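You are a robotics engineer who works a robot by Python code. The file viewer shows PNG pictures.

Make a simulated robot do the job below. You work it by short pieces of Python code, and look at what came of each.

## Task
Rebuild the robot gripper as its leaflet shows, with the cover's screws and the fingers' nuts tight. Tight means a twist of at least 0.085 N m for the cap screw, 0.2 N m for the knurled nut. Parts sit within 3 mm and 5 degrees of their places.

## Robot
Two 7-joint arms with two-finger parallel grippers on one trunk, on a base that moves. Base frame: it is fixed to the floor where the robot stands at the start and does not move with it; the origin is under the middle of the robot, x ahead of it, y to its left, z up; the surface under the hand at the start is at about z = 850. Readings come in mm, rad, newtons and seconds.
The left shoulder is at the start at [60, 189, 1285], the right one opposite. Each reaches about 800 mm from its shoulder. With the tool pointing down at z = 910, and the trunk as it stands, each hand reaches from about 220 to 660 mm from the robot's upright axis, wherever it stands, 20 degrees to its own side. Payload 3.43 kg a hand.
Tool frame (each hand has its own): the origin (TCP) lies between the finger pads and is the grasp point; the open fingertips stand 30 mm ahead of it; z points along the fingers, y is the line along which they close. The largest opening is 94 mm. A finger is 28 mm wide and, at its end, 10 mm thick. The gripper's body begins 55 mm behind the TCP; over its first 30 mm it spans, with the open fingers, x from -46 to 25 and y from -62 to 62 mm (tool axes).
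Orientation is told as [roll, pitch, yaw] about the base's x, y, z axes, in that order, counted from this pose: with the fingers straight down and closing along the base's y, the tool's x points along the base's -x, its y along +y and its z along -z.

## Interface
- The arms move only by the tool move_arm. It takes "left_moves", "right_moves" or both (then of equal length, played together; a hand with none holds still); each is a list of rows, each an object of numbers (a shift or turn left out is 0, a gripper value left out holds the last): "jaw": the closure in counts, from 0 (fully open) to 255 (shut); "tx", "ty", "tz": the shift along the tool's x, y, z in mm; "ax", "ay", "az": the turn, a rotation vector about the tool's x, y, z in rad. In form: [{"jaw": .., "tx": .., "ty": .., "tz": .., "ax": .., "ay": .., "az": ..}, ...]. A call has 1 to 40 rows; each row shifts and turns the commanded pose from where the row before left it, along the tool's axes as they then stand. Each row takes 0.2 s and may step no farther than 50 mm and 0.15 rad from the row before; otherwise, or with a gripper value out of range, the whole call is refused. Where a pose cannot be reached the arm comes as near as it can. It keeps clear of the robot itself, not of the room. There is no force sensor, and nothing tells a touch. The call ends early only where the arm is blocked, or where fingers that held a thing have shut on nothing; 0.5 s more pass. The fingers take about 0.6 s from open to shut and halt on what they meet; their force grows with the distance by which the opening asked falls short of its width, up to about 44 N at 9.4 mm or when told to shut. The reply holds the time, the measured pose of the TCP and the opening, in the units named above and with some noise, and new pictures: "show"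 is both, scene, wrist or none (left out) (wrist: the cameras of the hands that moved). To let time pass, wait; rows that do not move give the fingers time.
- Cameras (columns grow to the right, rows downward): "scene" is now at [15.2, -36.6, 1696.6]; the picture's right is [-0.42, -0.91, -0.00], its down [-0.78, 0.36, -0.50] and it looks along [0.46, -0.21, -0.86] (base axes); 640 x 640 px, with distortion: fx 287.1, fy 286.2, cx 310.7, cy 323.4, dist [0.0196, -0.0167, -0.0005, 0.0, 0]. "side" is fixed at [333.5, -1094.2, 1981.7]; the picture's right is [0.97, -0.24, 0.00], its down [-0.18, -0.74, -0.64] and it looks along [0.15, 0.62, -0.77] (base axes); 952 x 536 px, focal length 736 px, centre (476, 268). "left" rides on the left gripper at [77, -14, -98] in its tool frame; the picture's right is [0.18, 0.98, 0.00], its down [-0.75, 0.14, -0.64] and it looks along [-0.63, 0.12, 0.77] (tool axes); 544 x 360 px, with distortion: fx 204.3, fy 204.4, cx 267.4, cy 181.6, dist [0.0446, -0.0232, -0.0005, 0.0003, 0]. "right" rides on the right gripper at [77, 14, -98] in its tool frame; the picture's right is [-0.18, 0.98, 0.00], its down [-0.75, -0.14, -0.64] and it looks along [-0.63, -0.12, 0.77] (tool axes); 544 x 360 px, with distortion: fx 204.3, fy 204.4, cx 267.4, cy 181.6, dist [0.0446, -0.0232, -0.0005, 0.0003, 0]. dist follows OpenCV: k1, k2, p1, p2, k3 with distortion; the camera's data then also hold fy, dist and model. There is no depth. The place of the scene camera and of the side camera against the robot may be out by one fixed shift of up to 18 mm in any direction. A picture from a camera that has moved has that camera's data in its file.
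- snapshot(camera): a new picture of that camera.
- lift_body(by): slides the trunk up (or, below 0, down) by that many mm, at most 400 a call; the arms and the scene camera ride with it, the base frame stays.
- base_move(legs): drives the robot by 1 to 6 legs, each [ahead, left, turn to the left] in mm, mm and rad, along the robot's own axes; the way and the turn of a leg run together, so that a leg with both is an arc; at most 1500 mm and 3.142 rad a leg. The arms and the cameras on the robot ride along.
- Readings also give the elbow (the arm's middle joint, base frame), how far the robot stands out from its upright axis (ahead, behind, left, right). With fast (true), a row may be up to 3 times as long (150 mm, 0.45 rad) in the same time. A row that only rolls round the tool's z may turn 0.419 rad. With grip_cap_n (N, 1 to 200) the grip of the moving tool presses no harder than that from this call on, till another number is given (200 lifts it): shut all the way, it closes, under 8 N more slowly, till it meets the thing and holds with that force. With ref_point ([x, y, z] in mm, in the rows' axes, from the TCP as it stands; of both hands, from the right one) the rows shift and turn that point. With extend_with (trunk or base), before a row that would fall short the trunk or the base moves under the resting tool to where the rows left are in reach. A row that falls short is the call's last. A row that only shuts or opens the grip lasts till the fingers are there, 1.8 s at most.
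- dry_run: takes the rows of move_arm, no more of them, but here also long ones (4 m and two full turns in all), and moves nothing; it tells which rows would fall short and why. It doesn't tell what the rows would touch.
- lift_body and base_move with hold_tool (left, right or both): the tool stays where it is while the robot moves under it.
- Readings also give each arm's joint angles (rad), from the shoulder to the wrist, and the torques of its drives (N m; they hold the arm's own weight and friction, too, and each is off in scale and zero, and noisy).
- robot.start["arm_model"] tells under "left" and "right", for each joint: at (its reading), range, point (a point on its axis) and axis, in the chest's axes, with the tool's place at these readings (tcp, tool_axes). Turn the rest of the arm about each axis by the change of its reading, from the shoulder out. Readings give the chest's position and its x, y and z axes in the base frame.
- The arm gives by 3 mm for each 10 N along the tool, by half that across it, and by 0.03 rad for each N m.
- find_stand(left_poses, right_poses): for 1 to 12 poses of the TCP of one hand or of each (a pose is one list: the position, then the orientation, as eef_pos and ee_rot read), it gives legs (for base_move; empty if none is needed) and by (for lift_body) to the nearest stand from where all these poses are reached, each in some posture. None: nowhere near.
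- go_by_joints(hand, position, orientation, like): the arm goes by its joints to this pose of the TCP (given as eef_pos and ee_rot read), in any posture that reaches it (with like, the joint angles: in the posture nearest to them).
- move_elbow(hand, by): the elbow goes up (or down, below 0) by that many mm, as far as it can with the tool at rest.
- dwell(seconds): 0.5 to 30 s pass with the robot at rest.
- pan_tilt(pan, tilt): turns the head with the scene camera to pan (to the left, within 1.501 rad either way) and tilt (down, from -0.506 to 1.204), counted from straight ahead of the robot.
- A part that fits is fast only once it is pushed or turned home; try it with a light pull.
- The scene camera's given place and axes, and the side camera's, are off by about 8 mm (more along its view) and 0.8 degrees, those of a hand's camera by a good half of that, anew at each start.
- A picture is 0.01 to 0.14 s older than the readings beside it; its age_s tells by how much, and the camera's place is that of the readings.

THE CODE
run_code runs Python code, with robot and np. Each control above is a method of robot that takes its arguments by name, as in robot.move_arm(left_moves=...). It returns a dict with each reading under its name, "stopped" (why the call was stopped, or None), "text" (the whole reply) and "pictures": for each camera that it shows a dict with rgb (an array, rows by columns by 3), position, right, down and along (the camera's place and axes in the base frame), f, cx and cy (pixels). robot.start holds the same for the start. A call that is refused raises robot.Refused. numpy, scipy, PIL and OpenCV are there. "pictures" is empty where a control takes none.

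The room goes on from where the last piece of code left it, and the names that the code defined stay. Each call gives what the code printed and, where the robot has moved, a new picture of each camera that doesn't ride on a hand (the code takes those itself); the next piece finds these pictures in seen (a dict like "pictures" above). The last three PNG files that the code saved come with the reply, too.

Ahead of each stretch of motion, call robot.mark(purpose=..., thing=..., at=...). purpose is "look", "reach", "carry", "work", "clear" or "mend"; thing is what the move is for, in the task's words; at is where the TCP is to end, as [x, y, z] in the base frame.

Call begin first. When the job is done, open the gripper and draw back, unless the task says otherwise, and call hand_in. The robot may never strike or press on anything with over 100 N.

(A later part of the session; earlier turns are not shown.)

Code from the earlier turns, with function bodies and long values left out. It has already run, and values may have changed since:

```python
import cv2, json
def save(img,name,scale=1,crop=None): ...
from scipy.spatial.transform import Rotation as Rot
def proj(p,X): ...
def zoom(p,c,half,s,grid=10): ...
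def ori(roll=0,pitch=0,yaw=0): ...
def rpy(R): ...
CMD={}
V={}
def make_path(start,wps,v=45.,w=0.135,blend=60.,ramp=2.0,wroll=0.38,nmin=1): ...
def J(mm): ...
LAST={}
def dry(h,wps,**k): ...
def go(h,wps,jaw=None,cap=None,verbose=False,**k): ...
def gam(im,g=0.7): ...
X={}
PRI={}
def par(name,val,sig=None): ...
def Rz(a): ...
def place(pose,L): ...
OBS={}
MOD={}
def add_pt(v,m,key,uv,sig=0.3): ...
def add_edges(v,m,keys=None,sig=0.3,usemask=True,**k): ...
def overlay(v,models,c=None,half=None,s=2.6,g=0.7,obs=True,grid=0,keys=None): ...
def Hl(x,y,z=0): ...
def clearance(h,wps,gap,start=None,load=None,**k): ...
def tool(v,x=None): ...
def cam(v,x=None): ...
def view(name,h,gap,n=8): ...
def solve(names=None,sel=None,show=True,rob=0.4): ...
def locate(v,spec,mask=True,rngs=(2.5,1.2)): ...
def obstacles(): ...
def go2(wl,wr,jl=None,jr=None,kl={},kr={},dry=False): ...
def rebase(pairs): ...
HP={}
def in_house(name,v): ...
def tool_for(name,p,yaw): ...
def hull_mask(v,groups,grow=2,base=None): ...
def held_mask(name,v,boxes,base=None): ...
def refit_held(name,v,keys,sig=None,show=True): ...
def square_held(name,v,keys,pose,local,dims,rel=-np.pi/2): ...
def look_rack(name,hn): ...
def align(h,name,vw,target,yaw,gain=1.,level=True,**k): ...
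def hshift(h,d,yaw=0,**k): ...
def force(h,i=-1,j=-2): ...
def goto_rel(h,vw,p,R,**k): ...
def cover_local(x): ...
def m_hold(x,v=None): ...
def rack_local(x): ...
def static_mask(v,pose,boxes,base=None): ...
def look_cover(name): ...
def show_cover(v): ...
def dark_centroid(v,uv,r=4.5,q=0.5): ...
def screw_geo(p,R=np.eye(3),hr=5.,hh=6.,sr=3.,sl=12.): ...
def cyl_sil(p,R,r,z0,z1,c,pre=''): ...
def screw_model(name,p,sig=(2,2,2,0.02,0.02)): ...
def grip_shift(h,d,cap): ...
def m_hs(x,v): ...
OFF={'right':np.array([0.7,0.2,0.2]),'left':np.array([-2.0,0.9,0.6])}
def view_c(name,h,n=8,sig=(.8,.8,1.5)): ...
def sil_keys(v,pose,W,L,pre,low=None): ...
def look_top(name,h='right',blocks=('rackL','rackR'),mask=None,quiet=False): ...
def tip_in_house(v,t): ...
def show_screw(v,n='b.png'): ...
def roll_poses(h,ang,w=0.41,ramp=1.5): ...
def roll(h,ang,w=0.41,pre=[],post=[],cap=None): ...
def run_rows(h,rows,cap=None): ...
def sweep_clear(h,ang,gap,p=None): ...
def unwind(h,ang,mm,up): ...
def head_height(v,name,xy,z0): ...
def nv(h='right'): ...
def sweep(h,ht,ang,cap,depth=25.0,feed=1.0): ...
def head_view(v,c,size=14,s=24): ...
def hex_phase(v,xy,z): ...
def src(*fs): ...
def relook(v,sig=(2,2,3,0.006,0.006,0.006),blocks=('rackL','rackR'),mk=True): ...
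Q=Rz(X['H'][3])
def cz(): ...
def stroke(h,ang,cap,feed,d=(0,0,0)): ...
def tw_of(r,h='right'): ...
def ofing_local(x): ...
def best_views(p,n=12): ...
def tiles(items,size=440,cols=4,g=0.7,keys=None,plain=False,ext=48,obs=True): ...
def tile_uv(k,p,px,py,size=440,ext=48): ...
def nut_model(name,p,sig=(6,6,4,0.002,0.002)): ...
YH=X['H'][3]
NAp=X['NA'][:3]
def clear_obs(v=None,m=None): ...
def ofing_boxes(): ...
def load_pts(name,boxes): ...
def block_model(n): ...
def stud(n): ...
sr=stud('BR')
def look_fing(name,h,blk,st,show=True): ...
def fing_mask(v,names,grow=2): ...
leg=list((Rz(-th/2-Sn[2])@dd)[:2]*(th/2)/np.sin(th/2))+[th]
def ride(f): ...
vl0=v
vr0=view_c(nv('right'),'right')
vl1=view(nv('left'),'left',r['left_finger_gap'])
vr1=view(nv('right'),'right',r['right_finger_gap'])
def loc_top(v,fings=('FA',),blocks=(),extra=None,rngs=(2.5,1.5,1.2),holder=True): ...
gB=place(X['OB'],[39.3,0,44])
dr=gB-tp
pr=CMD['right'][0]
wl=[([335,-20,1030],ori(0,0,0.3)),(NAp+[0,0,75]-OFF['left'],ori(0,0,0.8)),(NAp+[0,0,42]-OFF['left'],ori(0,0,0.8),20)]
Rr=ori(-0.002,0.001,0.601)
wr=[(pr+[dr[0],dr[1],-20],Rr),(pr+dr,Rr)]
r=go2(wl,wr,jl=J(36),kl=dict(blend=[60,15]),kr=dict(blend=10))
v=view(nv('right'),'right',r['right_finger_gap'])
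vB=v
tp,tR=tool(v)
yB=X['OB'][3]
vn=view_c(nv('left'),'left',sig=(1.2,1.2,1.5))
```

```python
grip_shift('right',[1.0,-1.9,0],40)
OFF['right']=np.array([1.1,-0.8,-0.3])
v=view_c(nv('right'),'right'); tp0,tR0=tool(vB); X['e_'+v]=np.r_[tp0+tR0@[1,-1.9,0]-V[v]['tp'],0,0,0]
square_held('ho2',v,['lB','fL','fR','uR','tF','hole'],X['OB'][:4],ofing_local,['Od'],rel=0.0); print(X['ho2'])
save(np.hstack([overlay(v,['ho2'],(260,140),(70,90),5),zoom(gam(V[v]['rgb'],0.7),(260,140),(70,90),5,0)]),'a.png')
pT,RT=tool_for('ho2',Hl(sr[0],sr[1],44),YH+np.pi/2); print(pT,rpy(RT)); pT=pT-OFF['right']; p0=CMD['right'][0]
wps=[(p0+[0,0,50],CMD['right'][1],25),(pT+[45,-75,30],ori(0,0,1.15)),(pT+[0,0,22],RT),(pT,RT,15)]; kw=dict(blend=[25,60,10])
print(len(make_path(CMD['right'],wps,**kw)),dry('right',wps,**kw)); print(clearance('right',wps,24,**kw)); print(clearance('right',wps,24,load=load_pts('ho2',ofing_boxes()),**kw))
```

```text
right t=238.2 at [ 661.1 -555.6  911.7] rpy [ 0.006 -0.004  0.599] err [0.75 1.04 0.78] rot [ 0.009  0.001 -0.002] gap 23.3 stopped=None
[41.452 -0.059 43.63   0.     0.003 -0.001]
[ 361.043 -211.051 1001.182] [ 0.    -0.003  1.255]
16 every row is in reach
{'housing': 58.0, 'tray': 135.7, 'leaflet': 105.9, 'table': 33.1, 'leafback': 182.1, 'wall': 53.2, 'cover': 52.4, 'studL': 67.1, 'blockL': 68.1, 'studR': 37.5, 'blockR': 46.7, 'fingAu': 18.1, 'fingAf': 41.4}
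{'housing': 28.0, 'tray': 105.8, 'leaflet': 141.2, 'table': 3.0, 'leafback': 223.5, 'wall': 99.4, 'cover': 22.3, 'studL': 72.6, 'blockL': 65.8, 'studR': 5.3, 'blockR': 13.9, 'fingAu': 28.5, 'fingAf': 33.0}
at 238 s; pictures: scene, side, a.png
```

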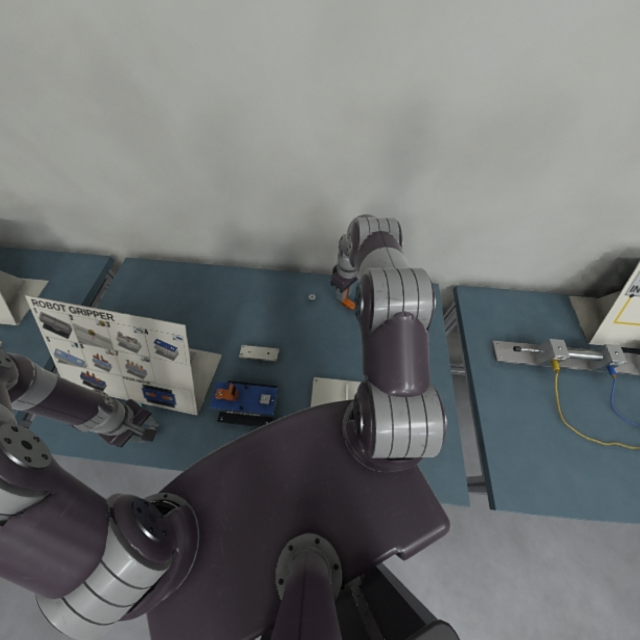

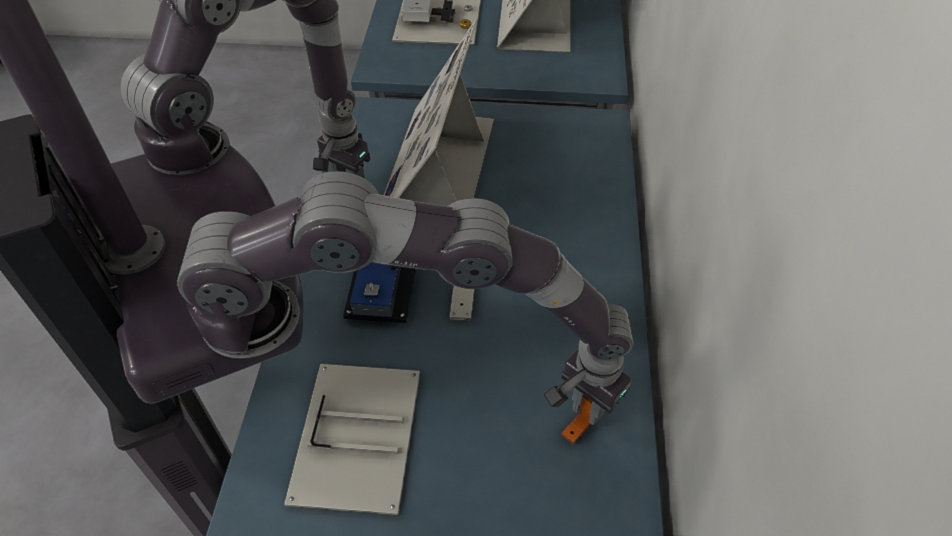

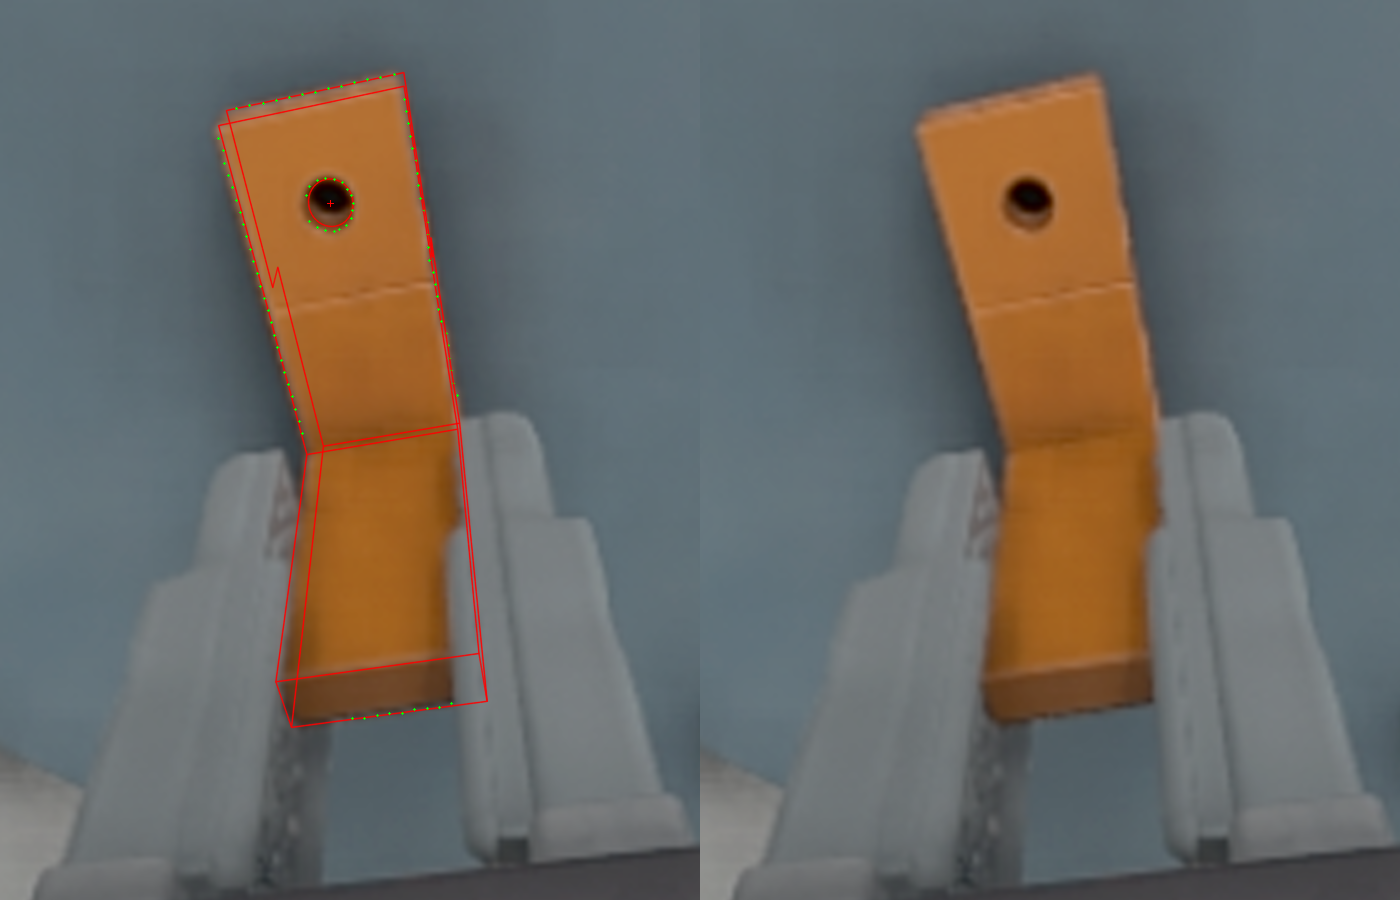

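```python
robot.mark(purpose='carry',thing='second finger',at=[float(a) for a in pT+OFF['right']-[0,0,22]])
r=go('right',wps,verbose=True,**kw)
par('ho2',X['ho2'],[0.3,0.1,0.2,.002,.004,.002])
OFF['right']=0.5*OFF['right']+0.5*(0.5*(LAST['right'][0]+np.array(r['right_eef_pos'])+[1,0.5,0.5])-CMD['right'][0]); print(OFF['right'])
_hm=held_mask
def held_mask(name,v,boxes,base=None): return _hm(name,v,boxes,base=fing_mask(v,['FA']) if base is None else base)
v,d,e=look_fing('ho2','right','BR',sr)
save(overlay(v,['coverOn','BR','ho2','holder'],keys=['oN','oF','oL','oR','b','tip','lB','fL','fR','hole']),'a.png')
```

```text
right t=242.4 at [ 360.  -210.4 1002.9] rpy [ 0.003 -0.012  1.256] err [ 0.04 -0.16  1.39] rot [0.009 0.    0.001] gap 23.3 stopped=None
  q [-0.721, 0.309, 0.888, 1.705, 0.024, 0.229, -0.333] tau [-1.44, -8.38, -5.8, -0.72, 0.15, -0.02, 0.16]
[ 0.524 -0.876  0.802]
  r77: hole top [ -1.65 -60.44  44.53] bottom-stud [-1.64 -0.88  6.53] euler [ 0.003 -0.01   1.571] true-cmd [-0.28 -1.59  0.65] {'fL': -0.47, 'fR': 0.33, 'tF': -0.21, 'hole': 0.09, 'oN': -0.12, 'oF': 0.9, 'oR': 0.29, 'bF': 0.01, 'bN': -0.1} [41.631 -0.117 43.678  0.     0.002 -0.001]
at 242 s; pictures: scene, side, b.png, a.png
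```

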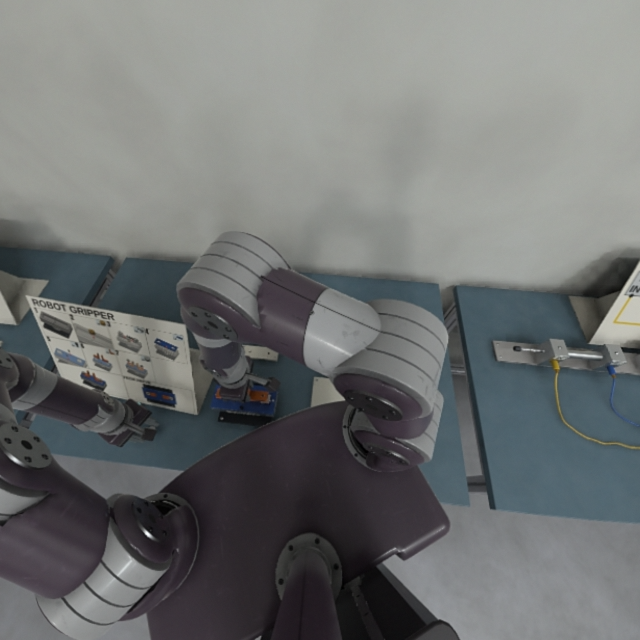

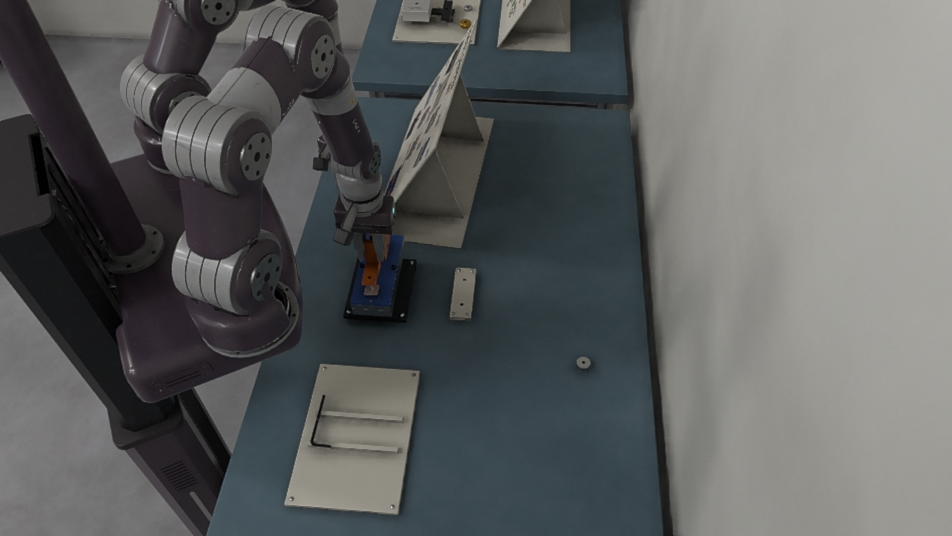

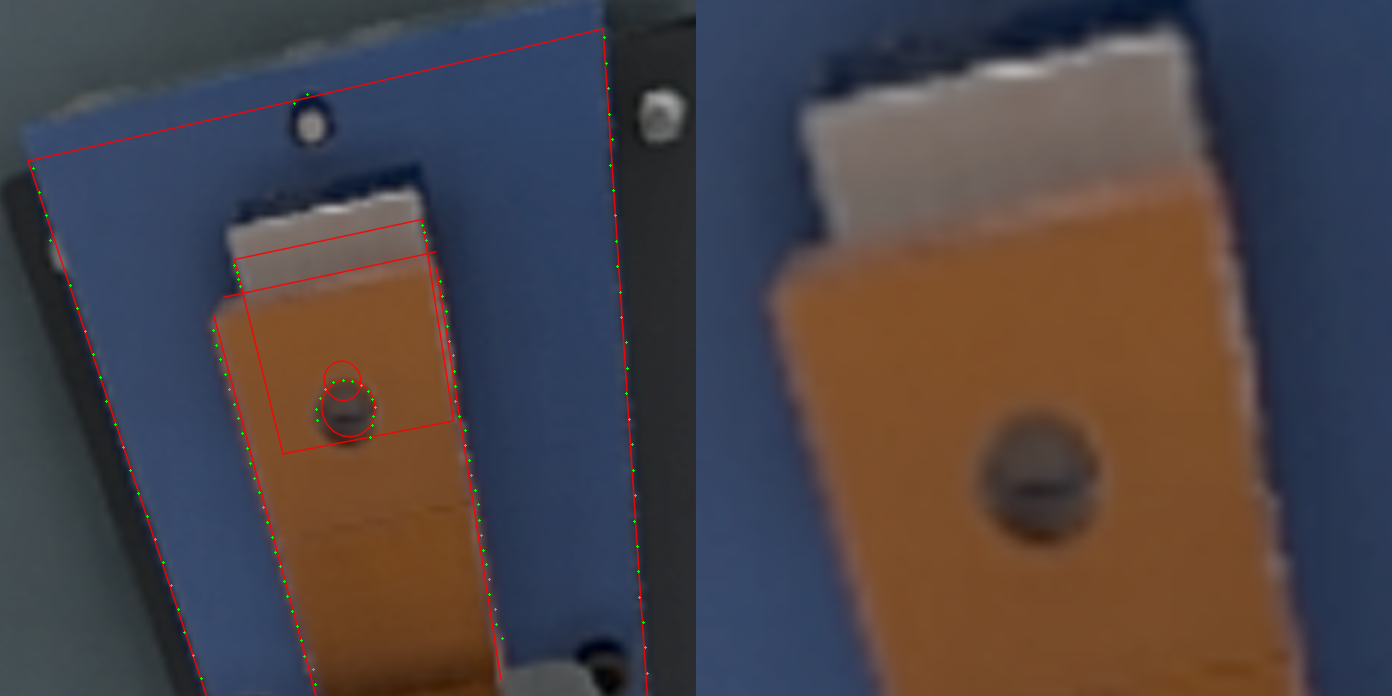

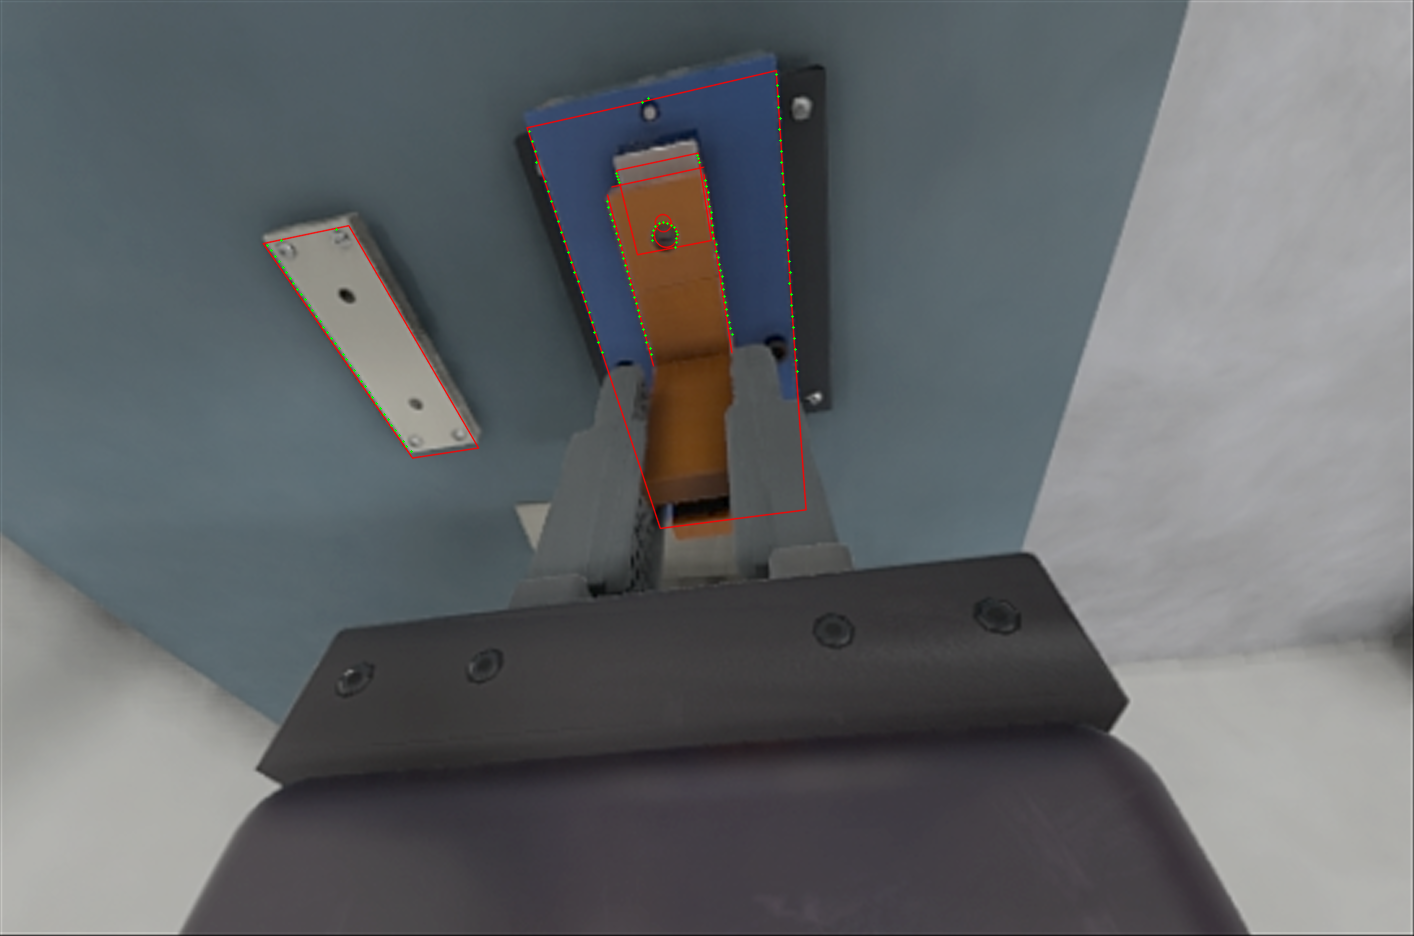

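```python
MOD['dow']=((lambda x,v:{'R':place(x['H'],[0,-79,4.0]),'L':place(x['H'],[0,79,4.0])}),['H'])
def refit_fing(v,name,blk,st,sig=(4,4,2,.004,.004,.004),dow=None):
    h=V[v]['cam']
    if dow is not None:
        for k in [k for k in OBS if k[0]==v and k[1]!=name]: del OBS[k]
        add_pt(v,'dow',dow[0],dow[1],0.3)
    PRI['e_'+v]=(PRI['e_'+v][0],np.array(sig,float)); solve(['e_'+v],sel=lambda k:k[0]==v,show=False); clear_obs(v,'dow')
    for rg in (2.5,1.5,1.2):
        mk=held_mask(name,v,ofing_boxes())
        add_edges(v,'coverOn',['oN','oF','oL','oR'],rng=rg,usemask=mk); add_edges(v,'holder',['oF','oL'],rng=rg,usemask=mk,sig=0.5)
        add_edges(v,blk,['bN','bF','bL'],rng=min(rg,1.5),usemask=cv2.erode(mk,np.ones((3,3),np.uint8)),step=1.2,trim=1.5)
        rr=solve(['e_'+v],sel=lambda k:k[0]==v,show=rg==1.2)
    p,e=in_house(name,v); pl_=Q.T@(HP[name](X,v)[0]+HP[name](X,v)[1]@[0,0,-8]-X['H'][:3])
    print(f"  {v}: hole top {p.round(2)} bottom-stud {(pl_-st).round(2)} euler {e.round(4)} true-cmd {(Q.T@(tool(v)[0]-CMD[h][0])).round(2)}",{k[2]:round(float(np.median(a)),2) for k,a in rr.items()}, X[name])
    c=proj(cam(v),HP[name](X,v)[0])+[0,-10]
    save(np.hstack([overlay(v,['coverOn',blk,name],tuple(c),(62,62),6,keys=['oN','oF','oL','oR','b','tip','lB','fL','fR','hole','d']),zoom(gam(V[v]['rgb'],0.7),tuple(c),(31,31),12,0)]),'b.png')
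    return pl_-st,e
d,e=refit_fing(v,'ho2','BR',sr,dow=('R',(650/2.6,112/2.6)))
print(V[v]['tp'],V[v]['eef'],V[v]['eer'],tool(v)[0])
save(overlay(v,['coverOn','BR','ho2','holder','FA'],keys=['oN','oF','oL','oR','b','t','lB','fL','fR','hole']),'a.png')
```

```text
e_r77 [ 0.057   2.0701 -0.7539 -0.0002 -0.0041 -0.0022] +- [0.206 0.287 0.49  0.003 0.002 0.002]
median |res| {'r77': 0.21}
bad []
  r77: hole top [ -1.77 -56.95  44.48] bottom-stud [-1.73  2.62  6.47] euler [-0.001 -0.011  1.57 ] true-cmd [-0.5   1.85  0.64] {'fL': -0.47, 'fR': 0.33, 'tF': -0.21, 'hole': 0.09, 'oN': -0.1, 'oF': 0.29, 'oR': -0.26, 'oL': 0.0, 'bN': -0.11, 'bF': 0.01, 'bL': 0.18} [41.631 -0.117 43.678  0.     0.002 -0.001]
[ 359.982 -210.407 1002.874] [ 358.8 -212.5 1003.4] [ 0.003 -0.011  1.255] [ 360.039 -208.337 1002.12 ]
at 242 s; pictures: b.png, a.png
```

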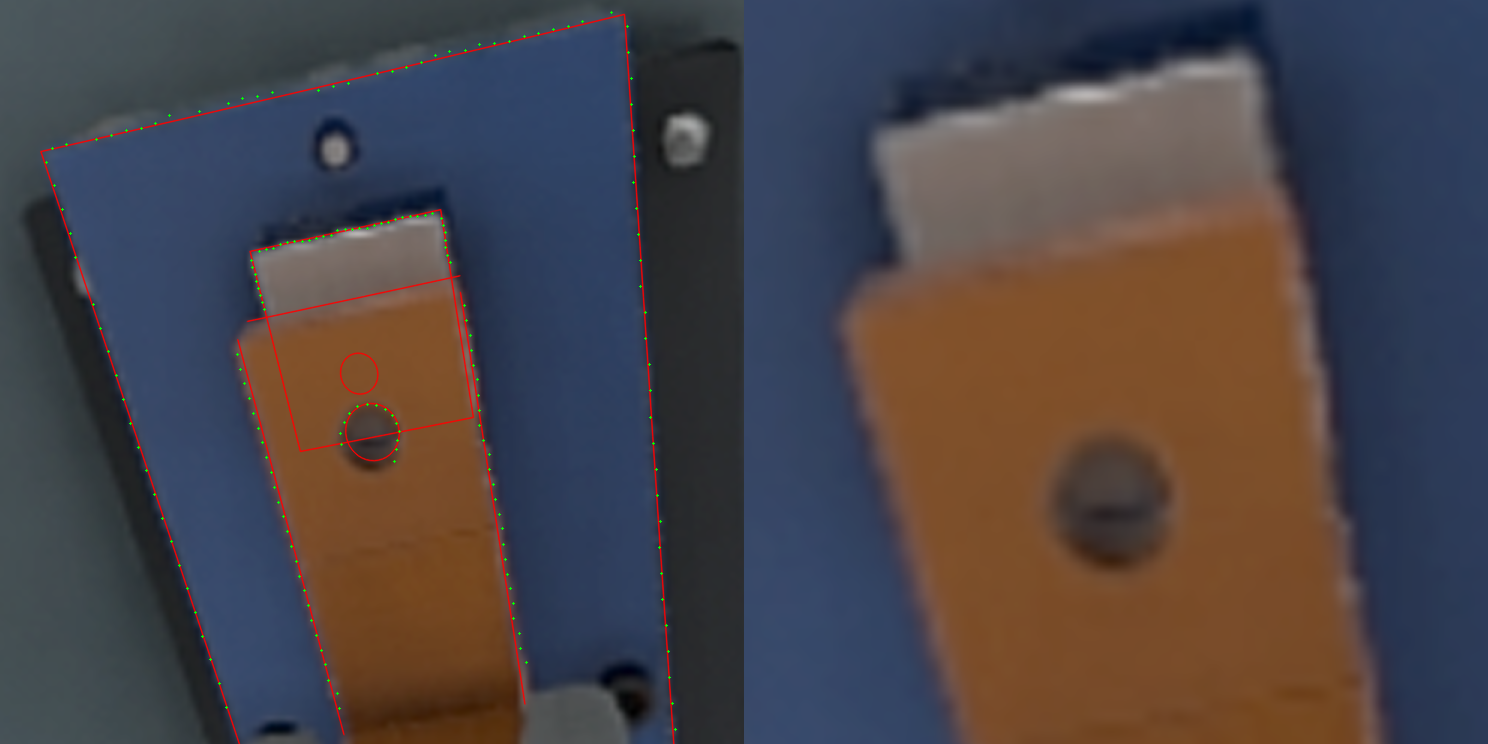

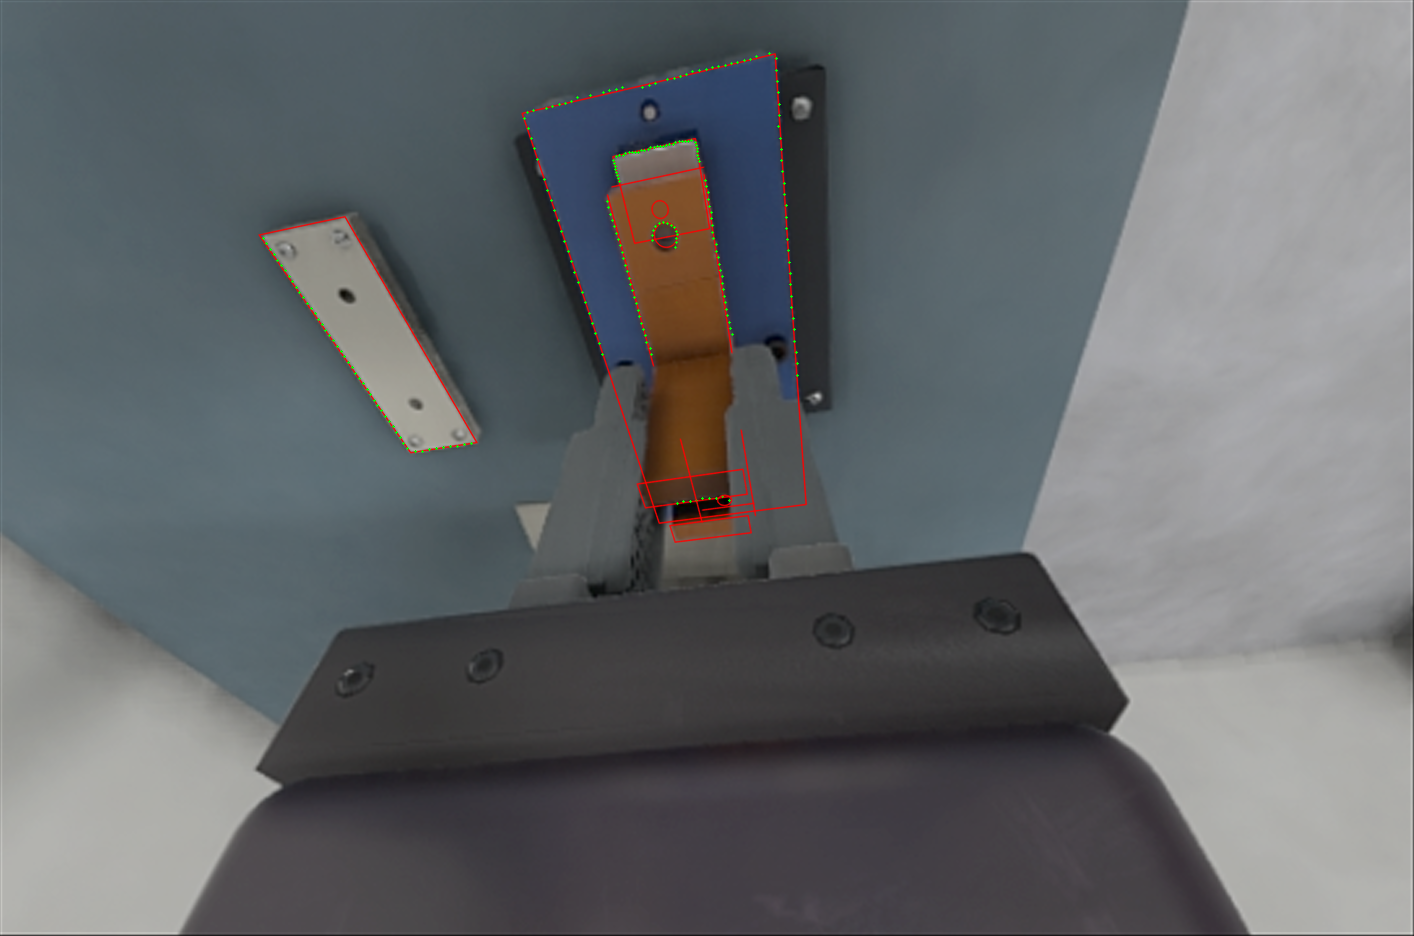

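```python
X['Od'][8]=3.3
def refit_held(v,name,keys=('fL','fR','tF','hole')):
    for rg in (2.2,1.2):
        add_edges(v,name,list(keys),rng=rg); solve([name],sel=lambda k:k[0]==v,show=False)
    print(X[name])
par('ho2',X['ho2'],[1,0.2,0.3,.002,.01,.002]); refit_held(v,'ho2'); print(in_house('ho2',v))
tp,tR=tool(v); CMD['right']=(tp.copy(),Rot.from_rotvec([0.0085,0,0]).as_matrix()@CMD['right'][1]); OFF['right']=np.zeros(3)
r=align('right','ho2',v,(sr[0],sr[1]+0.1,39.0),np.pi/2,v=3,verbose=True)
par('ho2',X['ho2'],[0.5,0.1,0.2,.002,.005,.002])
v,d,e=look_fing('ho2','right','BR',sr)
```

```text
[41.247 -0.257 43.882  0.    -0.007 -0.001]
(array([ -1.633, -56.568,  44.276]), array([-0.001, -0.02 ,  1.57 ]))
right t=243.4 at [ 361.4 -213.3  998.5] rpy [0.001 0.004 1.256] err [ 0.41 -2.55  2.46] rot [ 0.004 -0.004 -0.   ] gap 23.3 stopped=None
  q [-0.714, 0.333, 0.887, 1.689, 0.002, 0.237, -0.318] tau [-1.88, -8.11, -6.01, -0.77, 0.18, -0.02, 0.12]
  r78: hole top [  1.51 -59.45  40.3 ] bottom-stud [1.54 0.07 2.3 ] euler [ 0.    -0.005  1.572] true-cmd [ 1.48 -0.28  1.49] {'fL': -0.8, 'fR': 0.16, 'tF': -0.3, 'hole': 0.09, 'oN': 0.01, 'oF': 0.28, 'oR': 0.58, 'bN': 0.08, 'bF': 0.02, 'bL': 0.19} [41.165 -0.3   43.944  0.    -0.008 -0.002]
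at 243 s; pictures: scene, side, b.png
```

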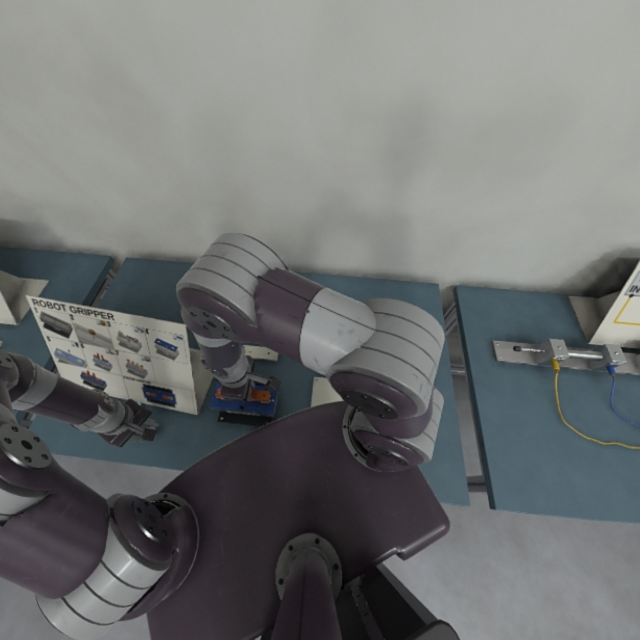

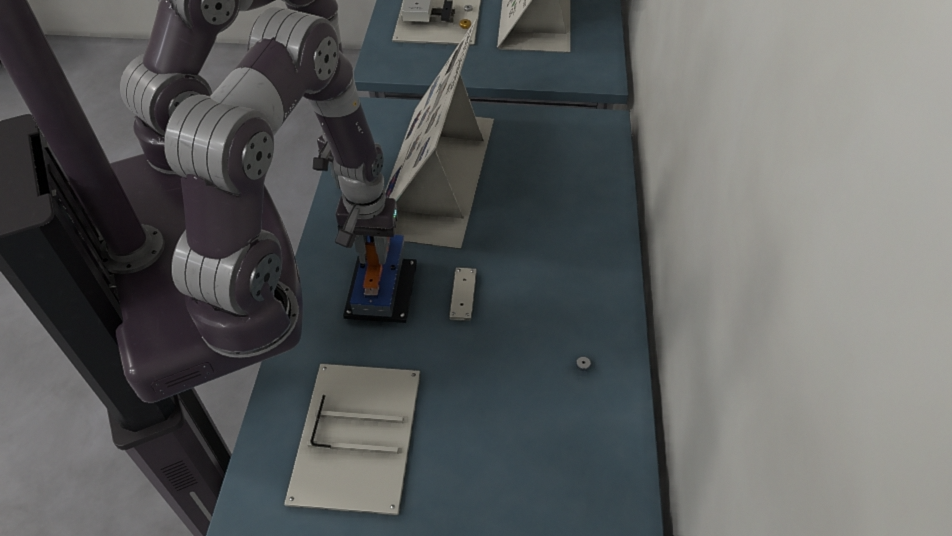

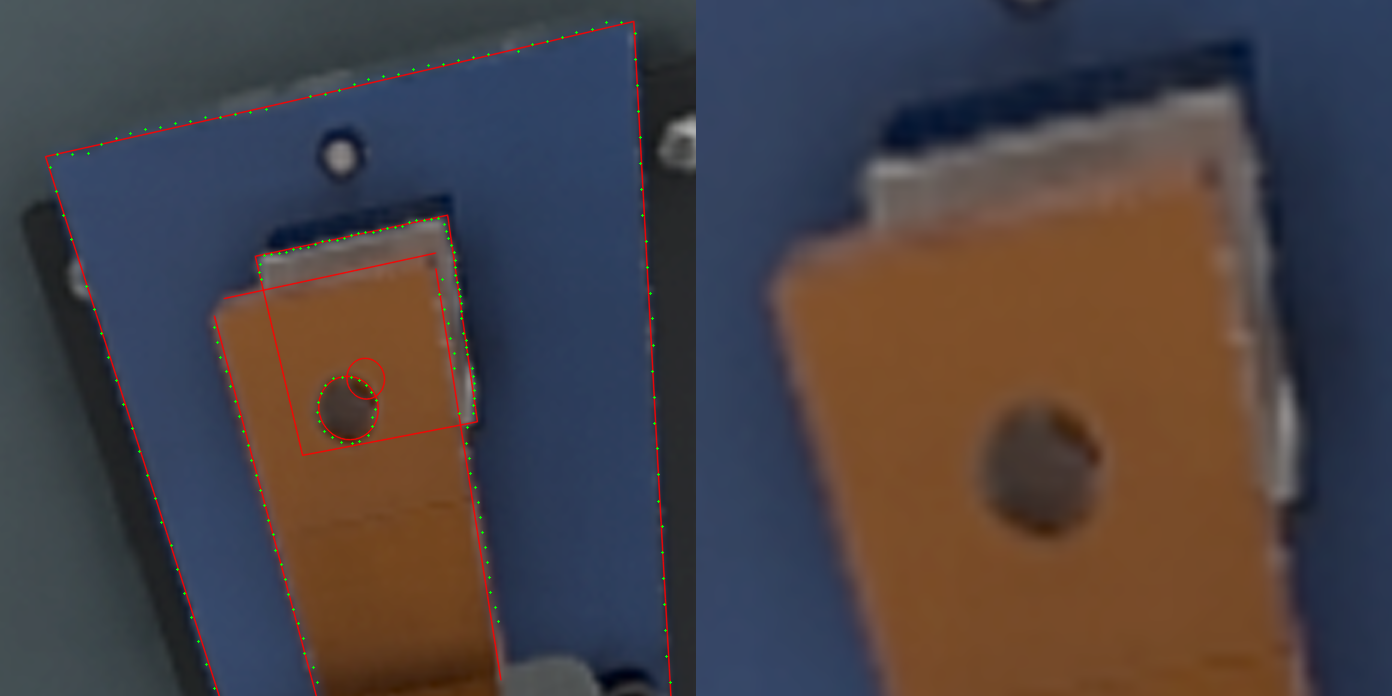

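```python
OFF['right']=0.6*(tool(v)[0]-CMD['right'][0])
r=hshift('right',[-1.25,-0.05,-2.0],v=2,verbose=True)
v,d,e=look_fing('ho2','right','BR',sr); f=force('right')
```

```text
right t=244.2 at [ 360.2 -212.1  997.3] rpy [0.002 0.004 1.256] err [ 0.4  -1.76  3.24] rot [ 0.004 -0.003  0.   ] gap 23.3 stopped=None
  q [-0.717, 0.339, 0.89, 1.688, 0.002, 0.23, -0.314] tau [-1.97, -8.09, -5.76, -0.87, 0.15, -0.07, 0.12]
  r79: hole top [  1.08 -59.65  37.42] bottom-stud [ 1.1  -0.12 -0.58] euler [ 0.001 -0.005  1.572] true-cmd [ 2.33 -0.42  0.64] {'fL': -0.87, 'fR': 0.18, 'tF': -0.35, 'hole': 0.08, 'oN': 0.02, 'oF': 0.6, 'oR': 0.37, 'bN': -0.01, 'bL': 0.12, 'bF': -0.18} [41.162 -0.318 43.98   0.    -0.009 -0.002]
  force on hand (housing axes) [ 0.1 -0.3  0.9] Tz -0.004
at 244 s; pictures: scene, side, b.png
```

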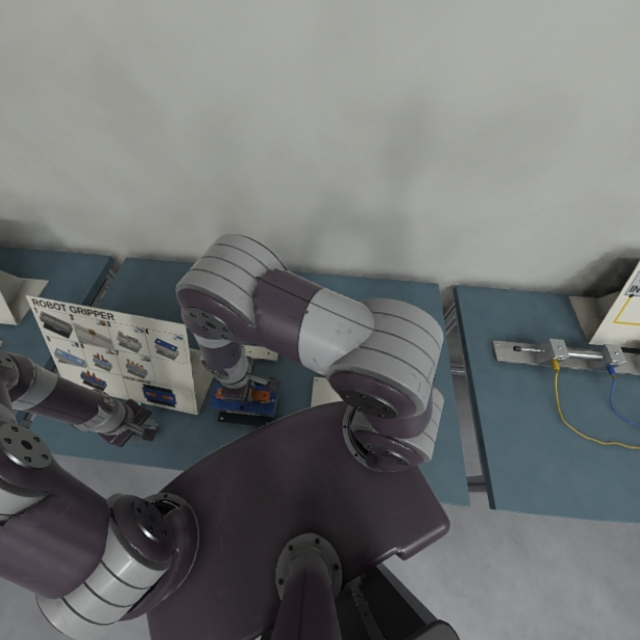

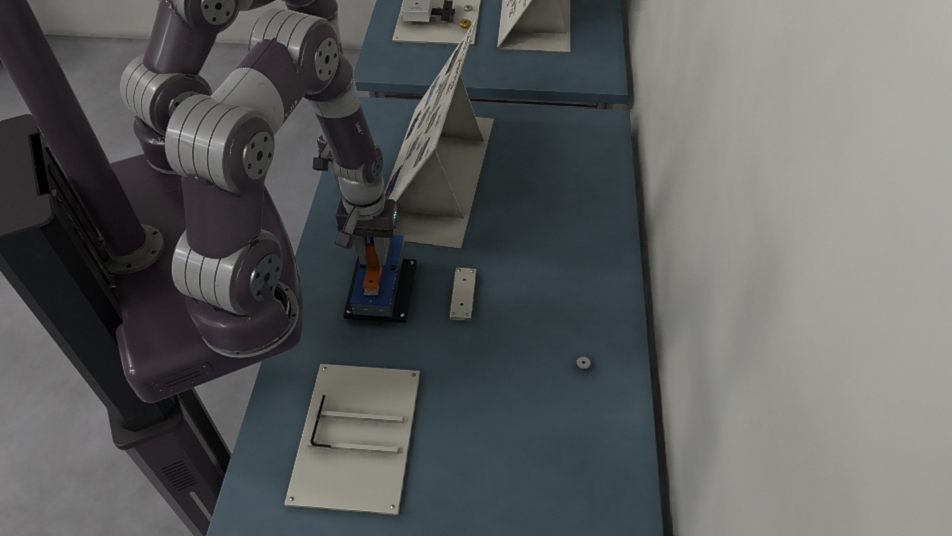

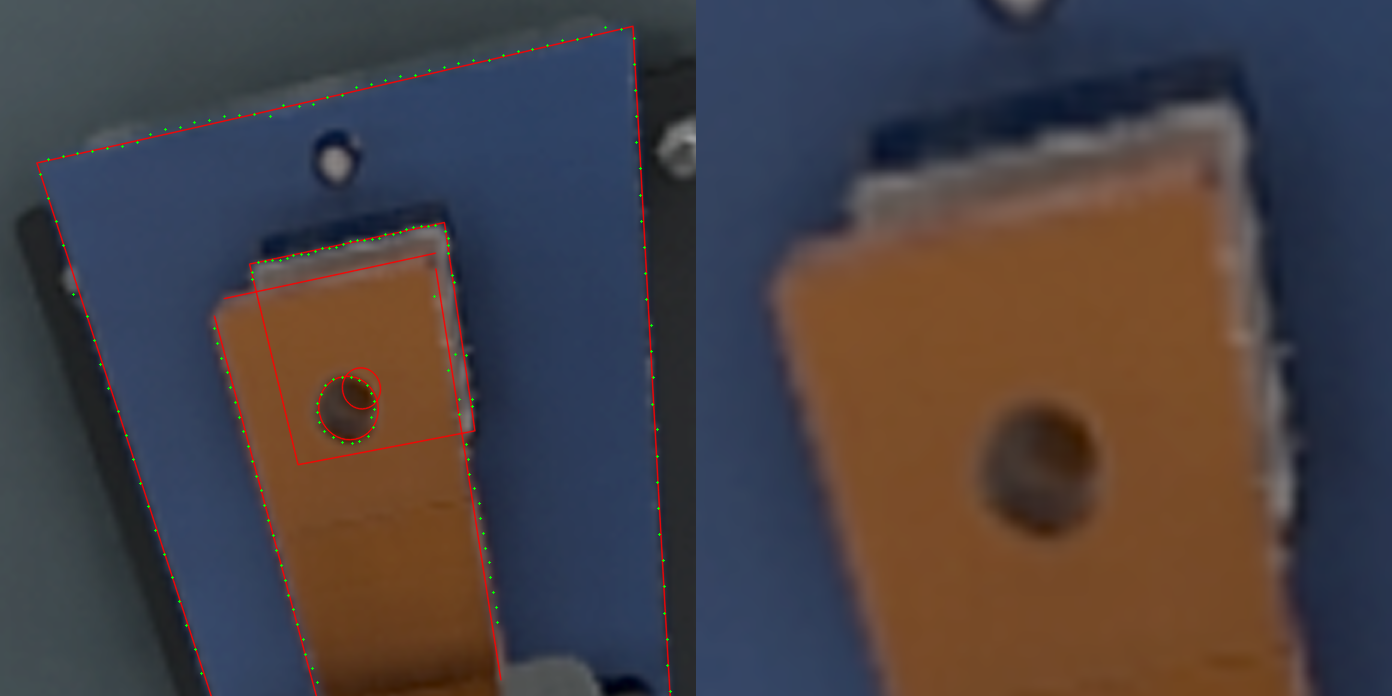

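```python
OFF['right']=tool(v)[0]-CMD['right'][0]
p,R=CMD['right']
r=go('right',[(p+Q@[-1.1,0.15,0.1],R,1.0),(p+Q@[-1.1,0.15,-3.5],R,2.5)],blend=0.05,verbose=True)
v,d,e=look_fing('ho2','right','BR',sr); f=force('right',-1,-3)
```

```text
right t=245.6 at [ 359.8 -213.3  991.6] rpy [0.002 0.004 1.256] err [ 1.03 -3.43  1.02] rot [ 0.004 -0.003  0.001] gap 23.3 stopped=None
  q [-0.723, 0.347, 0.895, 1.682, 0.0, 0.22, -0.309] tau [-1.18, -7.97, -6.0, -0.76, 0.33, 0.04, 0.05]
  r80: hole top [ -0.8  -59.55  33.17] bottom-stud [-0.78 -0.02 -4.84] euler [ 0.001 -0.005  1.573] true-cmd [ 1.52 -0.42 -0.12] {'fL': -0.62, 'fR': 0.12, 'tF': -0.24, 'hole': 0.15, 'oN': -0.0, 'oF': 0.78, 'oR': 0.19, 'bL': 0.19} [41.207 -0.304 43.982  0.    -0.009 -0.002]
  force on hand (housing axes) [-1.6  0.4  0.1] Tz -0.038
at 246 s; pictures: scene, side, b.png
```

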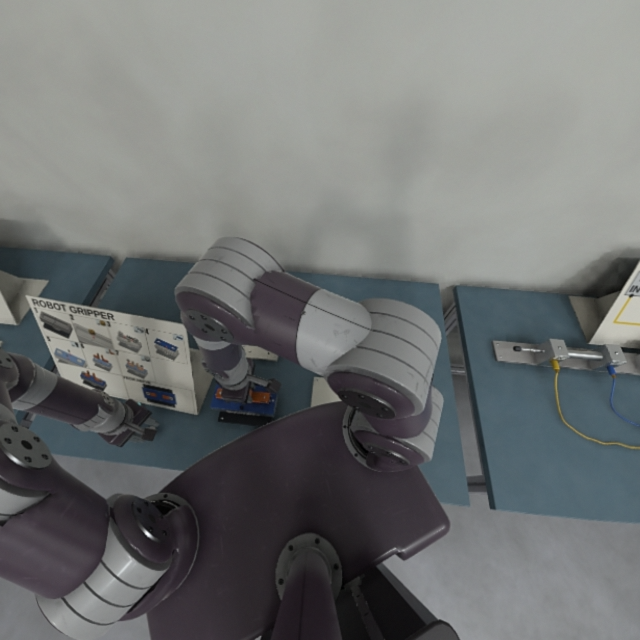

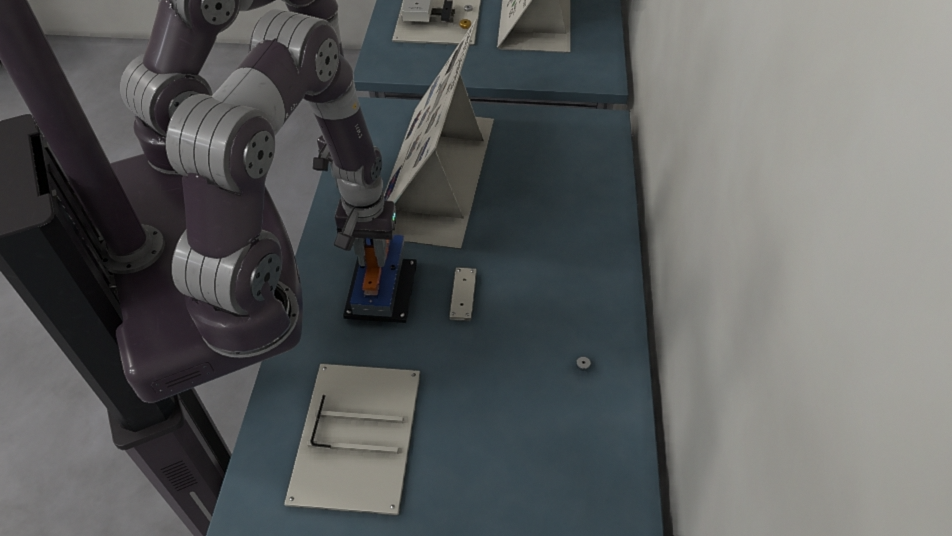

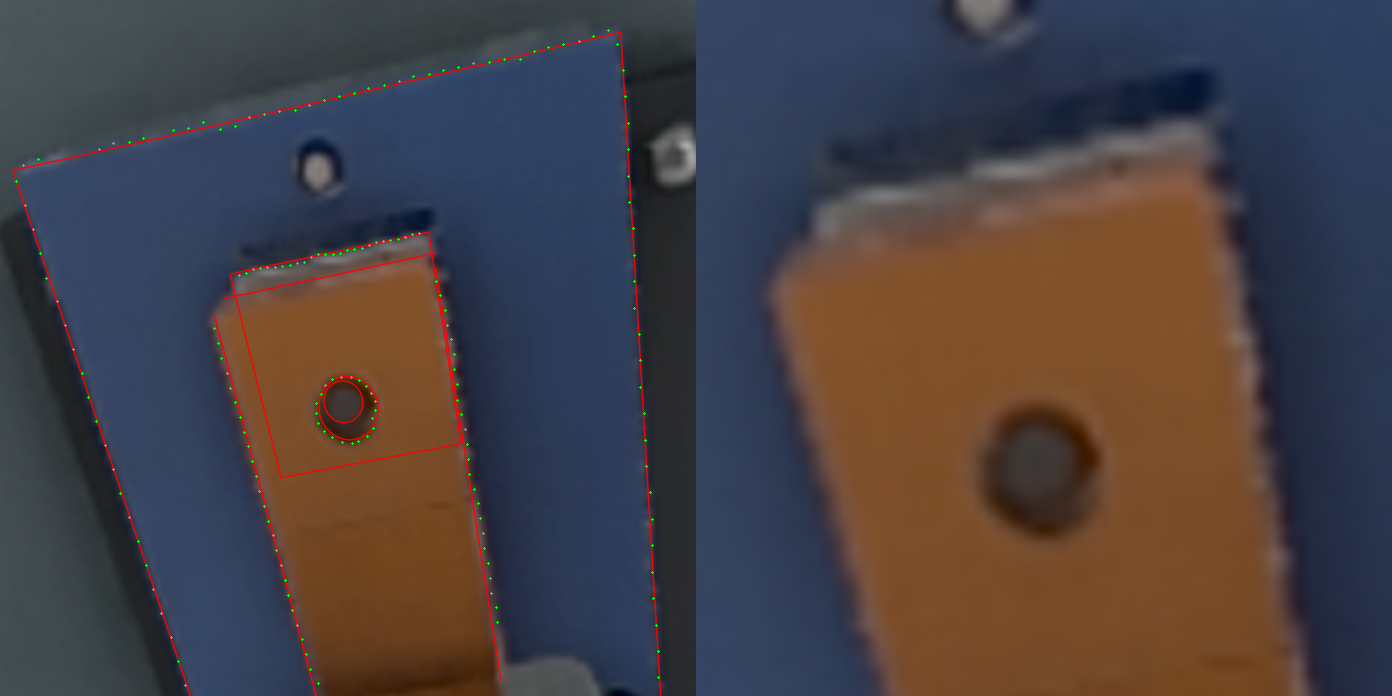

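```python
OFF['right']=tool(v)[0]-CMD['right'][0]
r=hshift('right',[0.4,0.25,-5.5],v=4,verbose=True)
v,d,e=look_fing('ho2','right','BR',sr); f=force('right',-1,-4)
if f[2]<4 and d[2]<-9.3:
    r=hshift('right',[0,0,-(d[2]+30.0+8-21.8)-1.5],v=4,verbose=True)
    v,d,e=look_fing('ho2','right','BR',sr); f=force('right',-1,-5)
```

```text
right t=246.6 at [ 360.4 -212.4  985.6] rpy [0.003 0.004 1.255] err [ 1.2  -2.59  0.6 ] rot [ 0.004 -0.003 -0.   ] gap 23.3 stopped=None
  q [-0.719, 0.368, 0.901, 1.667, 0.002, 0.211, -0.312] tau [-1.22, -8.03, -5.91, -0.7, 0.37, 0.03, 0.1]
  r81: hole top [ -0.31 -59.67  27.89] bottom-stud [ -0.29  -0.17 -10.11] euler [ 0.002 -0.002  1.572] true-cmd [ 1.76 -0.33 -0.05] {'fL': -0.63, 'fR': 0.18, 'tF': 0.05, 'hole': -0.4, 'oN': 0.02, 'oF': 0.7, 'oR': 0.58, 'bL': 0.1} [41.659 -0.226 43.844  0.    -0.006 -0.001]
  force on hand (housing axes) [-1.3  0.5  0.1] Tz 0.011
right t=247.5 at [ 360.6 -212.6  981.1] rpy [0.    0.008 1.254] err [ 1.36 -2.85  3.63] rot [-0.001 -0.004 -0.001] gap 23.3 stopped=None
  q [-0.723, 0.387, 0.906, 1.655, -0.007, 0.202, -0.302] tau [-1.97, -7.0, -5.44, -0.47, 0.4, -0.01, -0.02]
  r82: hole top [ -0.56 -59.82  22.15] bottom-stud [ -0.52  -0.33 -15.85] euler [-0.     0.001  1.571] true-cmd [ 1.41 -0.4   1.69] {'fL': -0.68, 'fR': 0.23, 'tF': -0.13, 'hole': -0.13, 'oN': -0.11, 'oF': 0.28, 'oR': 0.59} [41.569 -0.283 43.89   0.    -0.007 -0.001]
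  force on hand (housing axes) [ 0.7 -0.3  3. ] Tz -0.1
at 248 s; pictures: scene, side, b.png
```

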